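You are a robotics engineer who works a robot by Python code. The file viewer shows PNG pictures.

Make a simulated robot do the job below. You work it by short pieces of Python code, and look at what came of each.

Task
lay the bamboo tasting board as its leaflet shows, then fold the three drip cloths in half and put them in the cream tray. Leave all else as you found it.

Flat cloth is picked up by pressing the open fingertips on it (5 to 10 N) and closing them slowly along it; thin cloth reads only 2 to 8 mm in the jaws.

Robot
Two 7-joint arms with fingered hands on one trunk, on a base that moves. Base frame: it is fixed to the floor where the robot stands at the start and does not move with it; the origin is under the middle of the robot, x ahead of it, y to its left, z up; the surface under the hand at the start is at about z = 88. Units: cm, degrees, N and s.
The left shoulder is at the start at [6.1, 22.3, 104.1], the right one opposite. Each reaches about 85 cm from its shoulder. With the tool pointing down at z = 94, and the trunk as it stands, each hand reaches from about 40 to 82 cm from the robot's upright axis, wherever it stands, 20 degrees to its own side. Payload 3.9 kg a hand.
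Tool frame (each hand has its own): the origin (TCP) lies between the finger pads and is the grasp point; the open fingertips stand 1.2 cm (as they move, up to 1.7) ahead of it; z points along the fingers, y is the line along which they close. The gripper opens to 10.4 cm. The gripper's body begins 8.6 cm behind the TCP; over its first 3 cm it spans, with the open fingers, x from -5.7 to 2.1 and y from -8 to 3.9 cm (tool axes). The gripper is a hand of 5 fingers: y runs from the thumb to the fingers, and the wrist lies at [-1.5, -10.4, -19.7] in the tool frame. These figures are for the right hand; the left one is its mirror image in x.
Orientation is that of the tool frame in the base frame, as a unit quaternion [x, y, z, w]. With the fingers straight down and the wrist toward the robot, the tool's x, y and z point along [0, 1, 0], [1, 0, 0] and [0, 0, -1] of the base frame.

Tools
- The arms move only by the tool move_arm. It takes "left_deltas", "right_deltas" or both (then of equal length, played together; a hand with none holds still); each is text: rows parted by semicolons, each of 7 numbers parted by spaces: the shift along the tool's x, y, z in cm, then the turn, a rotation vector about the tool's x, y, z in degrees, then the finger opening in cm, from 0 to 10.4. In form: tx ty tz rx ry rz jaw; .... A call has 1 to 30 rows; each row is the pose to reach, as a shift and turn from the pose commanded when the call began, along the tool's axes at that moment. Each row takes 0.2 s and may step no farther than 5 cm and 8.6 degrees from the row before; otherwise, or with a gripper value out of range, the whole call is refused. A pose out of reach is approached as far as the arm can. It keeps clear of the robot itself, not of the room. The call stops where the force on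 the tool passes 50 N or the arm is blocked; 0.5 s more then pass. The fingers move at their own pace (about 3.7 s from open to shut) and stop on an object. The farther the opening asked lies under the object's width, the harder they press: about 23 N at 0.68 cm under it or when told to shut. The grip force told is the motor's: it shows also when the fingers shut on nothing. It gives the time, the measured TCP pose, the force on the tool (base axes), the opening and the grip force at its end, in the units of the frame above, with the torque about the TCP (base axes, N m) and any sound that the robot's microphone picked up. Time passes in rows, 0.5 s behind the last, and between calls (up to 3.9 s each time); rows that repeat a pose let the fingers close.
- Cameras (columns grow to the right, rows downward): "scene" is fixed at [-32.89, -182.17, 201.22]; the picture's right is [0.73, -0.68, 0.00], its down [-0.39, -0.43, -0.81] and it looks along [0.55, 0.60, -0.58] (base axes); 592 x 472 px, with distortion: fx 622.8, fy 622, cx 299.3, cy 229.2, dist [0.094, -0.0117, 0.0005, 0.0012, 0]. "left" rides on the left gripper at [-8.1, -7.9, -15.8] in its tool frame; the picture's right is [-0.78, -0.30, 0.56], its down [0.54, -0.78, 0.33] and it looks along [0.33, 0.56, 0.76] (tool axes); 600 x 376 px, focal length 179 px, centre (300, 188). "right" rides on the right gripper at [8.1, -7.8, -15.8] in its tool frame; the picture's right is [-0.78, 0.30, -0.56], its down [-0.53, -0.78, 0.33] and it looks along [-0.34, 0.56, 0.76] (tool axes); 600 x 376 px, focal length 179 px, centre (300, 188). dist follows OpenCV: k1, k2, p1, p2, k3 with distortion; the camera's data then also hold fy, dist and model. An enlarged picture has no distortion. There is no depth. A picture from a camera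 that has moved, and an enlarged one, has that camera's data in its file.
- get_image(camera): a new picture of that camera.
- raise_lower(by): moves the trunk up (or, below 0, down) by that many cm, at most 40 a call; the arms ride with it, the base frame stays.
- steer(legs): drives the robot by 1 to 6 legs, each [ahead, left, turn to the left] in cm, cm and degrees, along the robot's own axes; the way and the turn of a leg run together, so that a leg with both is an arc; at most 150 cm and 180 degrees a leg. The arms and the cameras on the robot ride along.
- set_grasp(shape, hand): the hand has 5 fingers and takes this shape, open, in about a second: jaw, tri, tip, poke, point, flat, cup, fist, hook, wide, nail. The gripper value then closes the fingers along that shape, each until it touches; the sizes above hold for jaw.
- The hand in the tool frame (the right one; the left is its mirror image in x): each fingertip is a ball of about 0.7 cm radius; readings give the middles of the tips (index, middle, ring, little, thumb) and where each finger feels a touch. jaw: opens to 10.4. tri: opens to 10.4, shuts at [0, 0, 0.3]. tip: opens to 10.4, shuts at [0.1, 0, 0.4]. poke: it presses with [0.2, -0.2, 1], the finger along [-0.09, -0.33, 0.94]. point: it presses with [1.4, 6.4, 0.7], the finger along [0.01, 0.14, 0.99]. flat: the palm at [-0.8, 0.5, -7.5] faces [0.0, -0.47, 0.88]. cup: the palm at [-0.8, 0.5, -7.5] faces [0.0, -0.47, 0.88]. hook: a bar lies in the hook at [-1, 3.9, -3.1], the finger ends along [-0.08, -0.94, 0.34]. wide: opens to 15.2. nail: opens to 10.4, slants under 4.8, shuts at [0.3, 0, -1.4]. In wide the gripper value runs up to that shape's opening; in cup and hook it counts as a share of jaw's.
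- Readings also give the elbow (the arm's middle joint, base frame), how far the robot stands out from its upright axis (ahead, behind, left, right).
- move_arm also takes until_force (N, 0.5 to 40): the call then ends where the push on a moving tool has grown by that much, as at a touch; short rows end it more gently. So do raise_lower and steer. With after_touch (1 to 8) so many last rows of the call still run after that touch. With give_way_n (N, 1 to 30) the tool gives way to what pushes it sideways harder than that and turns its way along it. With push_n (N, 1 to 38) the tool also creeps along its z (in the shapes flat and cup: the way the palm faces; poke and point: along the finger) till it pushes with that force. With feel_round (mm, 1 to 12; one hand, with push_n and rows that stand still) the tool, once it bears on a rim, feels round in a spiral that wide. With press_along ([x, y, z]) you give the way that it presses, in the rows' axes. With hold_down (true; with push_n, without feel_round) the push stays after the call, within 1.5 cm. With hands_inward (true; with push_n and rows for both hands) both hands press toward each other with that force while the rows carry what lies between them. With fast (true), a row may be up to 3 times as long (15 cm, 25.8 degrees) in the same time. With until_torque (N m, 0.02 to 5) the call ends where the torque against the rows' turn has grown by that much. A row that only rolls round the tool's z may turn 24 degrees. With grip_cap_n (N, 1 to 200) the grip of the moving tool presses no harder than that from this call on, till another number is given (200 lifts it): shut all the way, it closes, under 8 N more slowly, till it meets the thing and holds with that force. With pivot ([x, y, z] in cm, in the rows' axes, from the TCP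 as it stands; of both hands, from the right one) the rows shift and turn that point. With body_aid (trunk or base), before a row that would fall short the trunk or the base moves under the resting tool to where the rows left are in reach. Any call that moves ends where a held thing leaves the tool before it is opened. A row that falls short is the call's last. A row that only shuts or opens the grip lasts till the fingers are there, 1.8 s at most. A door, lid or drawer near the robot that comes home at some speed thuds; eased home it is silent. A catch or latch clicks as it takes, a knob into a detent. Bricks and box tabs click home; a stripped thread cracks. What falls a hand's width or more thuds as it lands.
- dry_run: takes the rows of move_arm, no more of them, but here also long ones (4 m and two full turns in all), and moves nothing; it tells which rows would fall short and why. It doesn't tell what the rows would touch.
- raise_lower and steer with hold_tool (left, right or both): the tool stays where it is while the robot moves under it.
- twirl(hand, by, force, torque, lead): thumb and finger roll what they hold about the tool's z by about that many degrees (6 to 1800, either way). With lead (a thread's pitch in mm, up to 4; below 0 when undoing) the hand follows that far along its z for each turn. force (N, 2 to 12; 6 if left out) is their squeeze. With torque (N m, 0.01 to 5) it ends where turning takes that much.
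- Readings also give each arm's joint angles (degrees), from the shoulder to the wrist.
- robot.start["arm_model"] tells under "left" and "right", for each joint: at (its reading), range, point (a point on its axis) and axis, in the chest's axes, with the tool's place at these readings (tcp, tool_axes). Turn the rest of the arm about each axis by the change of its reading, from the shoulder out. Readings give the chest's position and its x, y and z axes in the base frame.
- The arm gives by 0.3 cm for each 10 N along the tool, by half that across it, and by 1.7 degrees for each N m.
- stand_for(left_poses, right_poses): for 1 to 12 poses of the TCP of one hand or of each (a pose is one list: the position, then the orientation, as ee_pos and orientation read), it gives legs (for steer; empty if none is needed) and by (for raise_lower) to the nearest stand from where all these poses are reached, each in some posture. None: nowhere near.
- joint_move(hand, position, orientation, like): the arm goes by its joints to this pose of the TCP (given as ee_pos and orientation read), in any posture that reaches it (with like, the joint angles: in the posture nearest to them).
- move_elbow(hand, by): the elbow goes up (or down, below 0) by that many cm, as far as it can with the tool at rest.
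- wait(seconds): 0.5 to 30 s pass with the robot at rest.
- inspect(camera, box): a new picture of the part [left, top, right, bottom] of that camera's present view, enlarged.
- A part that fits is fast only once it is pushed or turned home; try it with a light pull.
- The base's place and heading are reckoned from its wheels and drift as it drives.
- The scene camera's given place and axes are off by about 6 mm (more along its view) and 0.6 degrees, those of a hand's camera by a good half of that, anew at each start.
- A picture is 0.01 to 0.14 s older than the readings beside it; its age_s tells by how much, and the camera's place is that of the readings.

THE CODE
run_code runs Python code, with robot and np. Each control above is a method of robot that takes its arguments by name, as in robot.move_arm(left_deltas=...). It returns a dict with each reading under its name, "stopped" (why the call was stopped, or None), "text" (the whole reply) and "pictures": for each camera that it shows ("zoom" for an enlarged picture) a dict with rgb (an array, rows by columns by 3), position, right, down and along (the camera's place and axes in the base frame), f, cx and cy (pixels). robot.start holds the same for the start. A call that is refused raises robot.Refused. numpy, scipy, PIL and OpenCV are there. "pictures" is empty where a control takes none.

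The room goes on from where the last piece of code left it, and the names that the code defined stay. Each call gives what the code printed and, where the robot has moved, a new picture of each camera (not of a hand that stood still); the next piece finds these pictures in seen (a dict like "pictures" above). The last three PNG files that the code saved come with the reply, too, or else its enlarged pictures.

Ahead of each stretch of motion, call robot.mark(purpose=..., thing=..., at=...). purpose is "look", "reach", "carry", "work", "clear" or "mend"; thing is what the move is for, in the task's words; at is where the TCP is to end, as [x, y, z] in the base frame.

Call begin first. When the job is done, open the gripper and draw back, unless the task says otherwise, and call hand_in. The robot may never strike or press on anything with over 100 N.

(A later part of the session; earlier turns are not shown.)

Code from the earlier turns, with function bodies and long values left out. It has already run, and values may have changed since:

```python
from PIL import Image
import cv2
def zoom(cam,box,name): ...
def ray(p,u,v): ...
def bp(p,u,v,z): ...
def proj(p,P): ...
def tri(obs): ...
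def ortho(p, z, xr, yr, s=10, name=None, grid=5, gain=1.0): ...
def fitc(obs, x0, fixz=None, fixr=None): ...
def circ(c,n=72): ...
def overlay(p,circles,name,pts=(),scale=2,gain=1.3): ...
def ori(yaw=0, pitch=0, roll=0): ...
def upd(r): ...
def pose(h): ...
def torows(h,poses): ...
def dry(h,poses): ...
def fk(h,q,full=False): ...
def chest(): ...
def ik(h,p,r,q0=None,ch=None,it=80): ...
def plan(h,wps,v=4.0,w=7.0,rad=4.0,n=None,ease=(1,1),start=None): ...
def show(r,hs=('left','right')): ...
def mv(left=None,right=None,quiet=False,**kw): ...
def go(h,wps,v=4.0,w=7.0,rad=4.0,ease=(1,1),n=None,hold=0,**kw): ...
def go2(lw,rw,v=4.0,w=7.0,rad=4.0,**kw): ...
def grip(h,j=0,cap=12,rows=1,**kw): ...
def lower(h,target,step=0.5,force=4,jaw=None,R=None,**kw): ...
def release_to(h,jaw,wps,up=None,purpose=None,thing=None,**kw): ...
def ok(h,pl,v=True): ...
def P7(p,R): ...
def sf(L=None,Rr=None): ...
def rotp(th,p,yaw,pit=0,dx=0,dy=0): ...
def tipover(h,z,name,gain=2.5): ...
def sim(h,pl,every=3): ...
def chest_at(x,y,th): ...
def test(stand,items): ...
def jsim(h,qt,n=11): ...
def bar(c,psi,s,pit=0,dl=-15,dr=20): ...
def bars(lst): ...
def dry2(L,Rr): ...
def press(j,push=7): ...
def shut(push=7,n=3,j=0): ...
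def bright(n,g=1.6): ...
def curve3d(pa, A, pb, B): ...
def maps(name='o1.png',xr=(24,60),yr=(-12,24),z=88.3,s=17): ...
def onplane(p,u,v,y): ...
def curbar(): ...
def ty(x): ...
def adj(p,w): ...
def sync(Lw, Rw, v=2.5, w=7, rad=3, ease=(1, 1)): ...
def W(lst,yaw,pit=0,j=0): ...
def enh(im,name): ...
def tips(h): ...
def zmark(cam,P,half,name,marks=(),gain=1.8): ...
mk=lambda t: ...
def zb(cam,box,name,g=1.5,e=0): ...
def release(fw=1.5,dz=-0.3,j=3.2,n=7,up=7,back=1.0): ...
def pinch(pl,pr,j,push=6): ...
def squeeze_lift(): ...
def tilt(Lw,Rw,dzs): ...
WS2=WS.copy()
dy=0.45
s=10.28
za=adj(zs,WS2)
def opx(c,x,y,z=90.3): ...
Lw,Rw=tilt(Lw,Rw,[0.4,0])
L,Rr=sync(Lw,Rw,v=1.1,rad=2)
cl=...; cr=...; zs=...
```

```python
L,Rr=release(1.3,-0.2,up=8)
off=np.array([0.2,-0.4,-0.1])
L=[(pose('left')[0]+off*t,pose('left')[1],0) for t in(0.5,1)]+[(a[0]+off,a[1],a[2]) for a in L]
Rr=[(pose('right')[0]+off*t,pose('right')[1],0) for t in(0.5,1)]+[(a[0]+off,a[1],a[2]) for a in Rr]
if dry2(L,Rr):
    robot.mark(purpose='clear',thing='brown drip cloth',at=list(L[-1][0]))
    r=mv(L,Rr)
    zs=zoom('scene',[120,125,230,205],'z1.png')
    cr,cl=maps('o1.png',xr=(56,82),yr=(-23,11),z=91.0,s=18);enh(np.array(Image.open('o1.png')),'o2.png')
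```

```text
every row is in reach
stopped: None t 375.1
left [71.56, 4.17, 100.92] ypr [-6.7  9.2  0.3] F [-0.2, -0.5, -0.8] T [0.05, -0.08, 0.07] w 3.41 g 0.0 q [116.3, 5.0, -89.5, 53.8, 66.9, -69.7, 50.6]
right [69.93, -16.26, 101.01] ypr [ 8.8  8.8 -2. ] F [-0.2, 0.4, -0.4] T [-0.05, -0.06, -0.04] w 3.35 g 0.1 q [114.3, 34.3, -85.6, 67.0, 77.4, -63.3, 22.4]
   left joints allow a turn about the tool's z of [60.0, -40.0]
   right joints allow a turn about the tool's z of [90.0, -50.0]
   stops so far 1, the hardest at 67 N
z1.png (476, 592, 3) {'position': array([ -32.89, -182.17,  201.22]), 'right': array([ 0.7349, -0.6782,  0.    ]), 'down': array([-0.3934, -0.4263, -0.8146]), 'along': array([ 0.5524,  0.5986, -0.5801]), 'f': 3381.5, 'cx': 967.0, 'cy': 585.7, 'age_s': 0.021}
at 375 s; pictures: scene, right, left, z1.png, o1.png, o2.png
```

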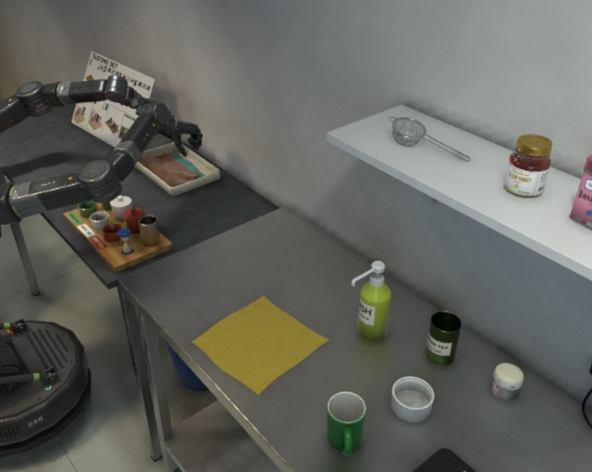

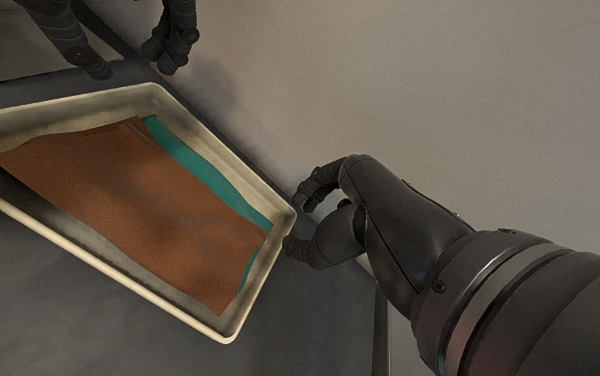

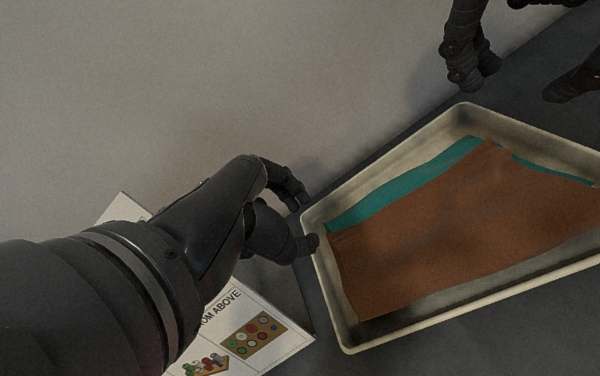

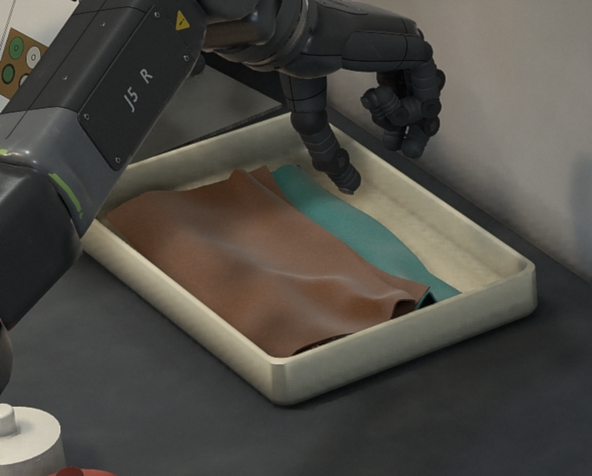

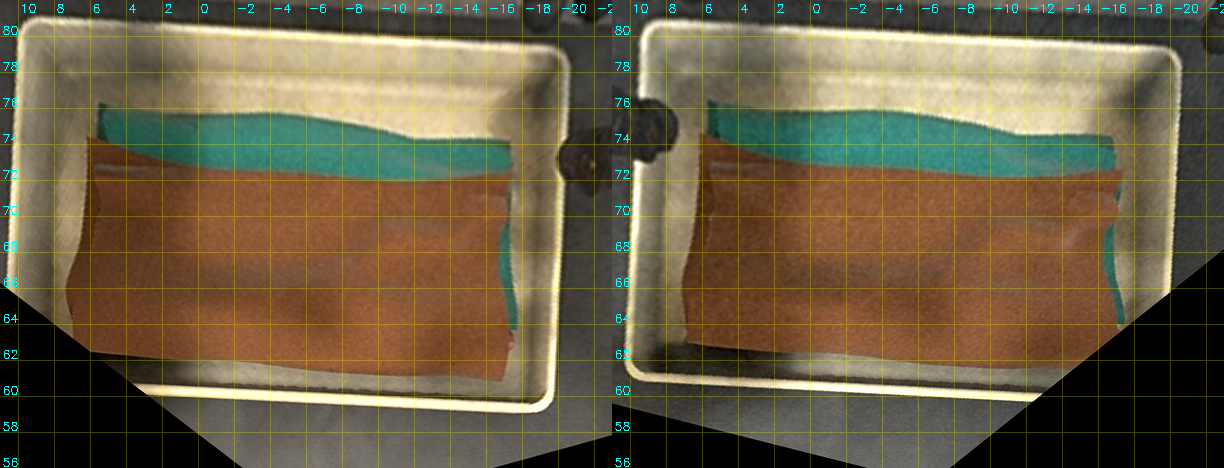

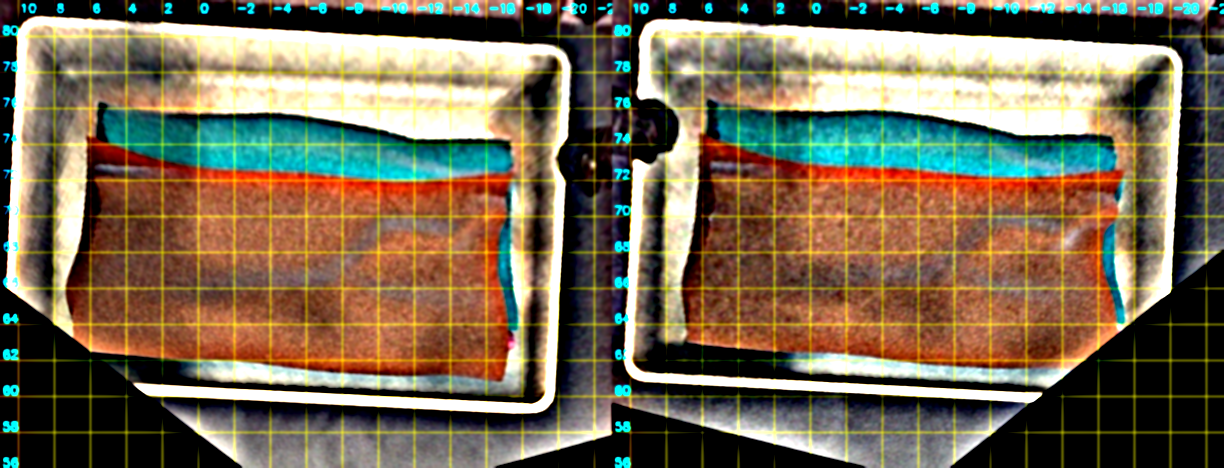

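```python
zr=zb('right',[90,95,200,175],'z1.png',g=1.7,e=2.5);zr2=zb('right',[180,190,290,280],'z2.png',g=1.7,e=2.5);zl=zb('left',[430,110,560,200],'z3.png',g=1.8,e=2.5)
```

```text
at 375 s; pictures: z1.png, z2.png, z3.png
```

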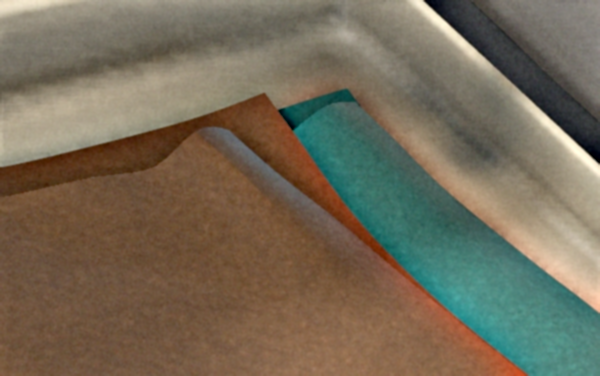

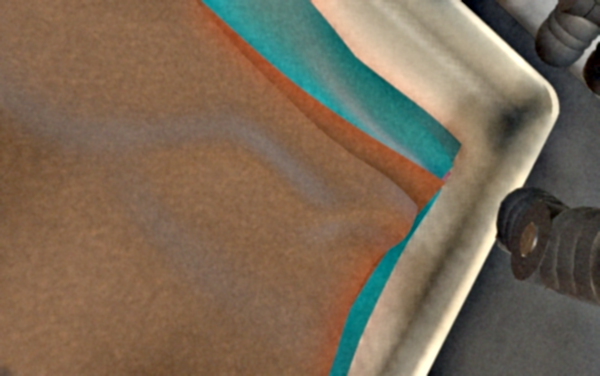

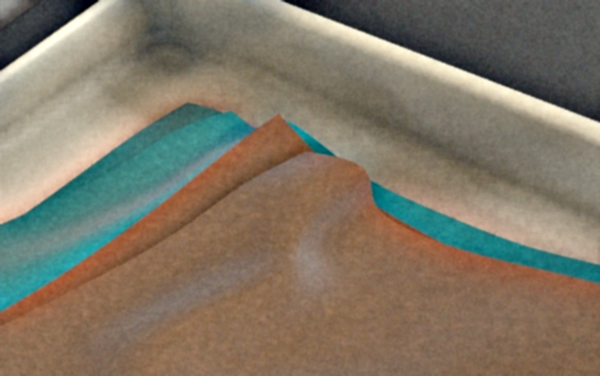

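```python
Lw,Rw=bars([((52,1,109),-4.5,12,0,10.4,-5,10)])
L,Rr=sync(Lw,Rw,v=2.6,rad=6);print(len(L))
if dry2(L,Rr):
    robot.mark(purpose='clear',thing='drip cloths in the cream tray',at=list(L[-1][0]))
    r=mv(L,Rr);print(r['left_elbow'],r['right_elbow'])
    zs=zoom('scene',[50,125,230,275],'z1.png')
    cr,cl=maps('o1.png',xr=(22,84),yr=(-46,16),z=90.4,s=10)
```

```text
11
every row is in reach
stopped: None t 377.6
left [52.95, 13.06, 109.12] ypr [-9.5 -0.2 -0. ] F [-0.5, -0.8, -0.8] T [0.09, -0.12, 0.07] w 9.56 g 0.0 q [127.7, 28.2, -79.7, 94.3, 83.3, -93.5, 60.9]
right [51.07, -10.92, 109.08] ypr [5.6 0.2 0.2] F [-0.2, 0.4, -0.4] T [-0.05, -0.05, -0.03] w 9.77 g 0.0 q [129.4, 43.9, -82.1, 98.9, 88.2, -88.3, 46.7]
   left joints allow a turn about the tool's z of [120.0, -100.0]
   right joints allow a turn about the tool's z of [120.0, -110.0]
   stops so far 1, the hardest at 67 N
[34.9, 43.4, 117.9] [24.3, -35.7, 116.2]
z1.png (476, 592, 3) {'position': array([ -32.89, -182.17,  201.22]), 'right': array([ 0.7349, -0.6782,  0.    ]), 'down': array([-0.3934, -0.4263, -0.8146]), 'along': array([ 0.5524,  0.5986, -0.5801]), 'f': 1979.7, 'cx': 796.8, 'cy': 330.5, 'age_s': 0.037}
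at 378 s; pictures: scene, right, left, z1.png, o1.png
```

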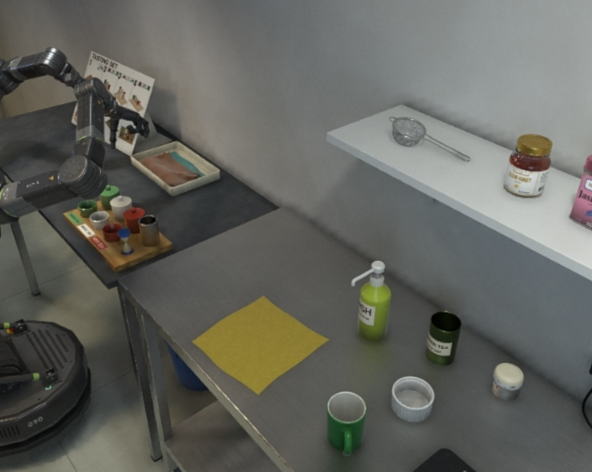

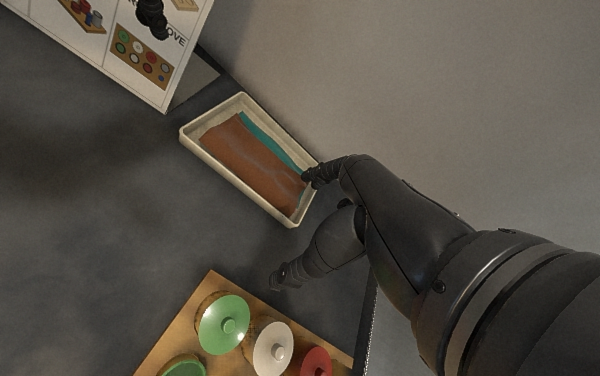

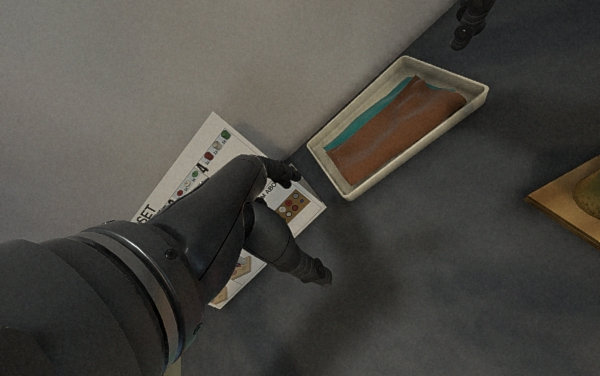

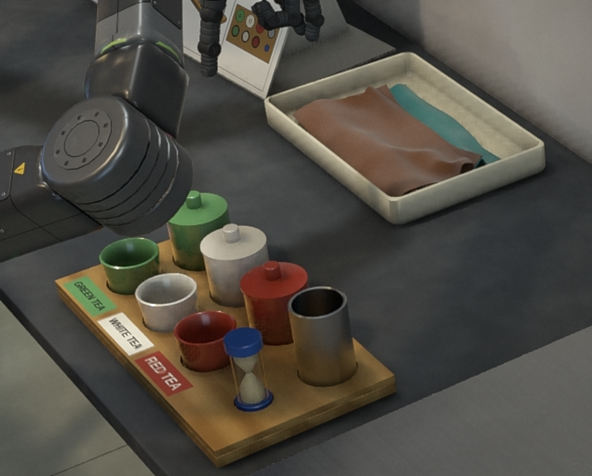

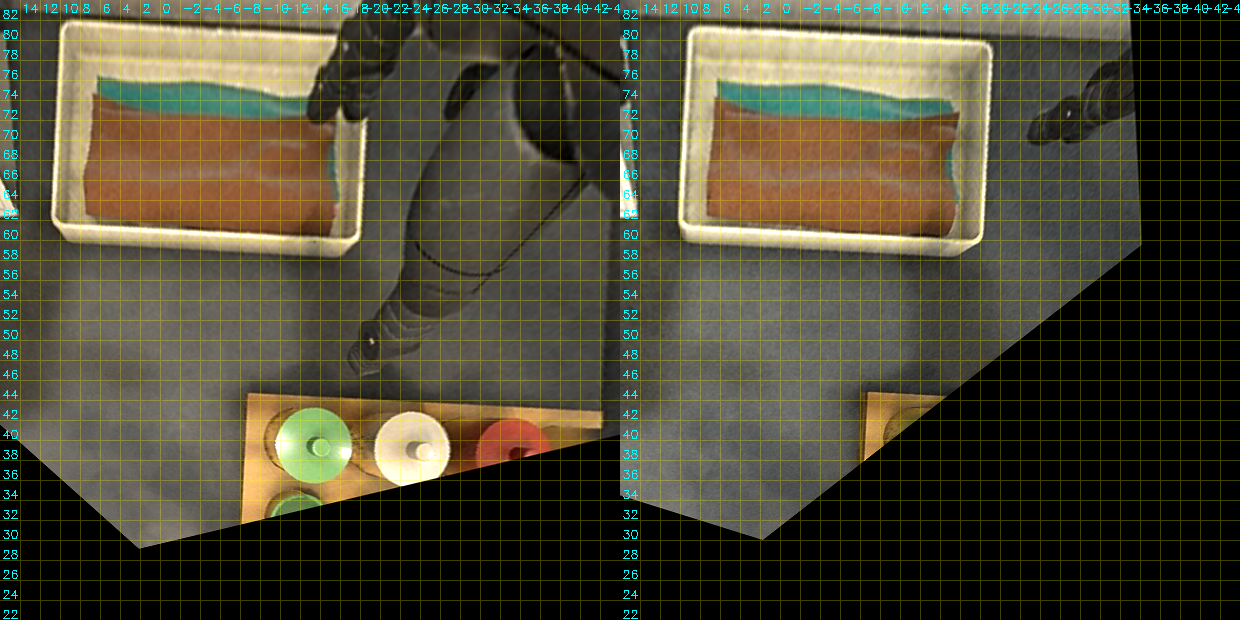

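```python
s1=robot.get_image(camera='scene')['pictures']['scene']['rgb'];s0=robot.start['pictures']['scene']['rgb']
d=np.abs(cv2.GaussianBlur(s1.astype(np.float32),(0,0),1)-cv2.GaussianBlur(s0.astype(np.float32),(0,0),1)).max(-1)
Image.fromarray(np.hstack([s0,np.repeat(np.clip(d*5,0,255).astype(np.uint8)[...,None],3,-1)])).save('z1.png')
z=zb('right',[90,0,210,110],'z2.png',g=1.5);z=zb('scene',[60,175,180,275],'z3.png',g=1.2)
```

```text
at 381 s; pictures: z1.png, z2.png, z3.png
```

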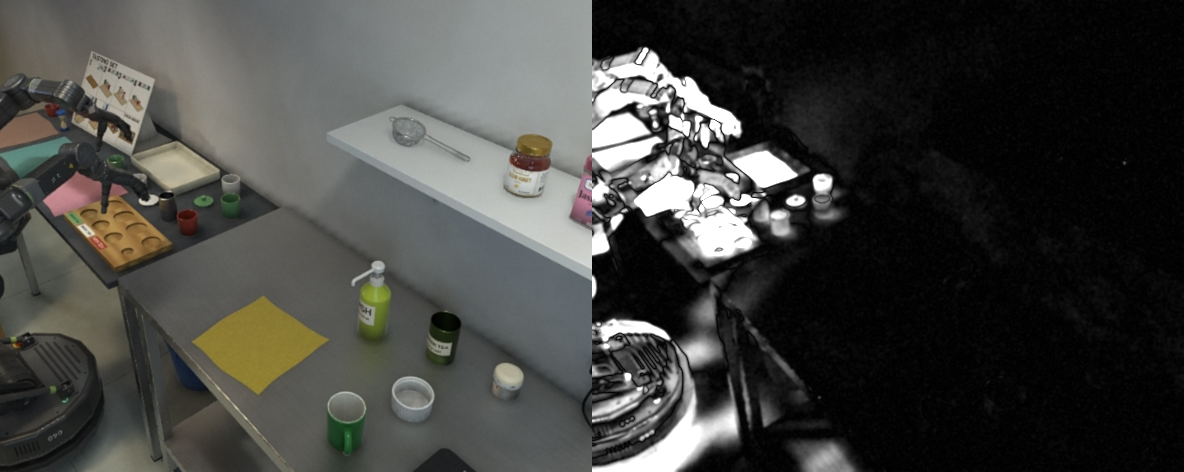

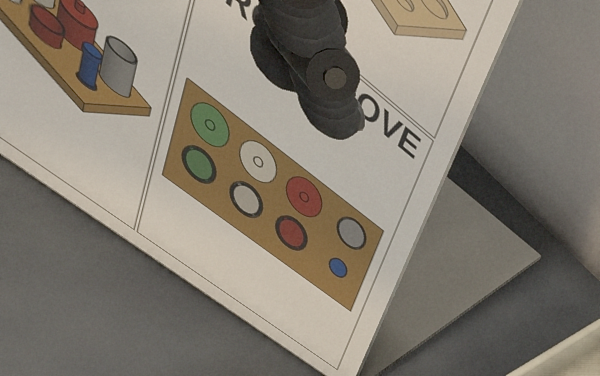

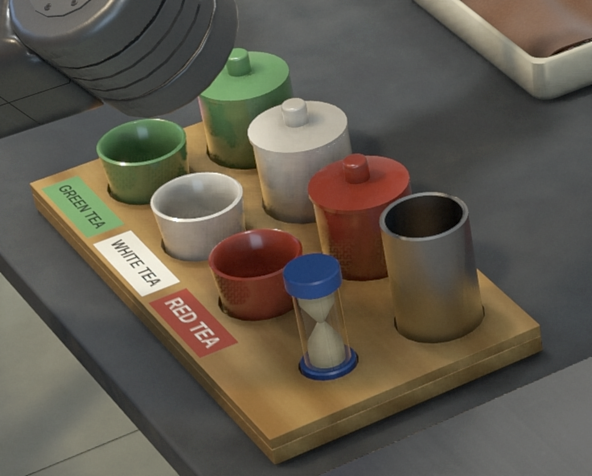

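Request:
hand_in()

```text
Handed in.
```

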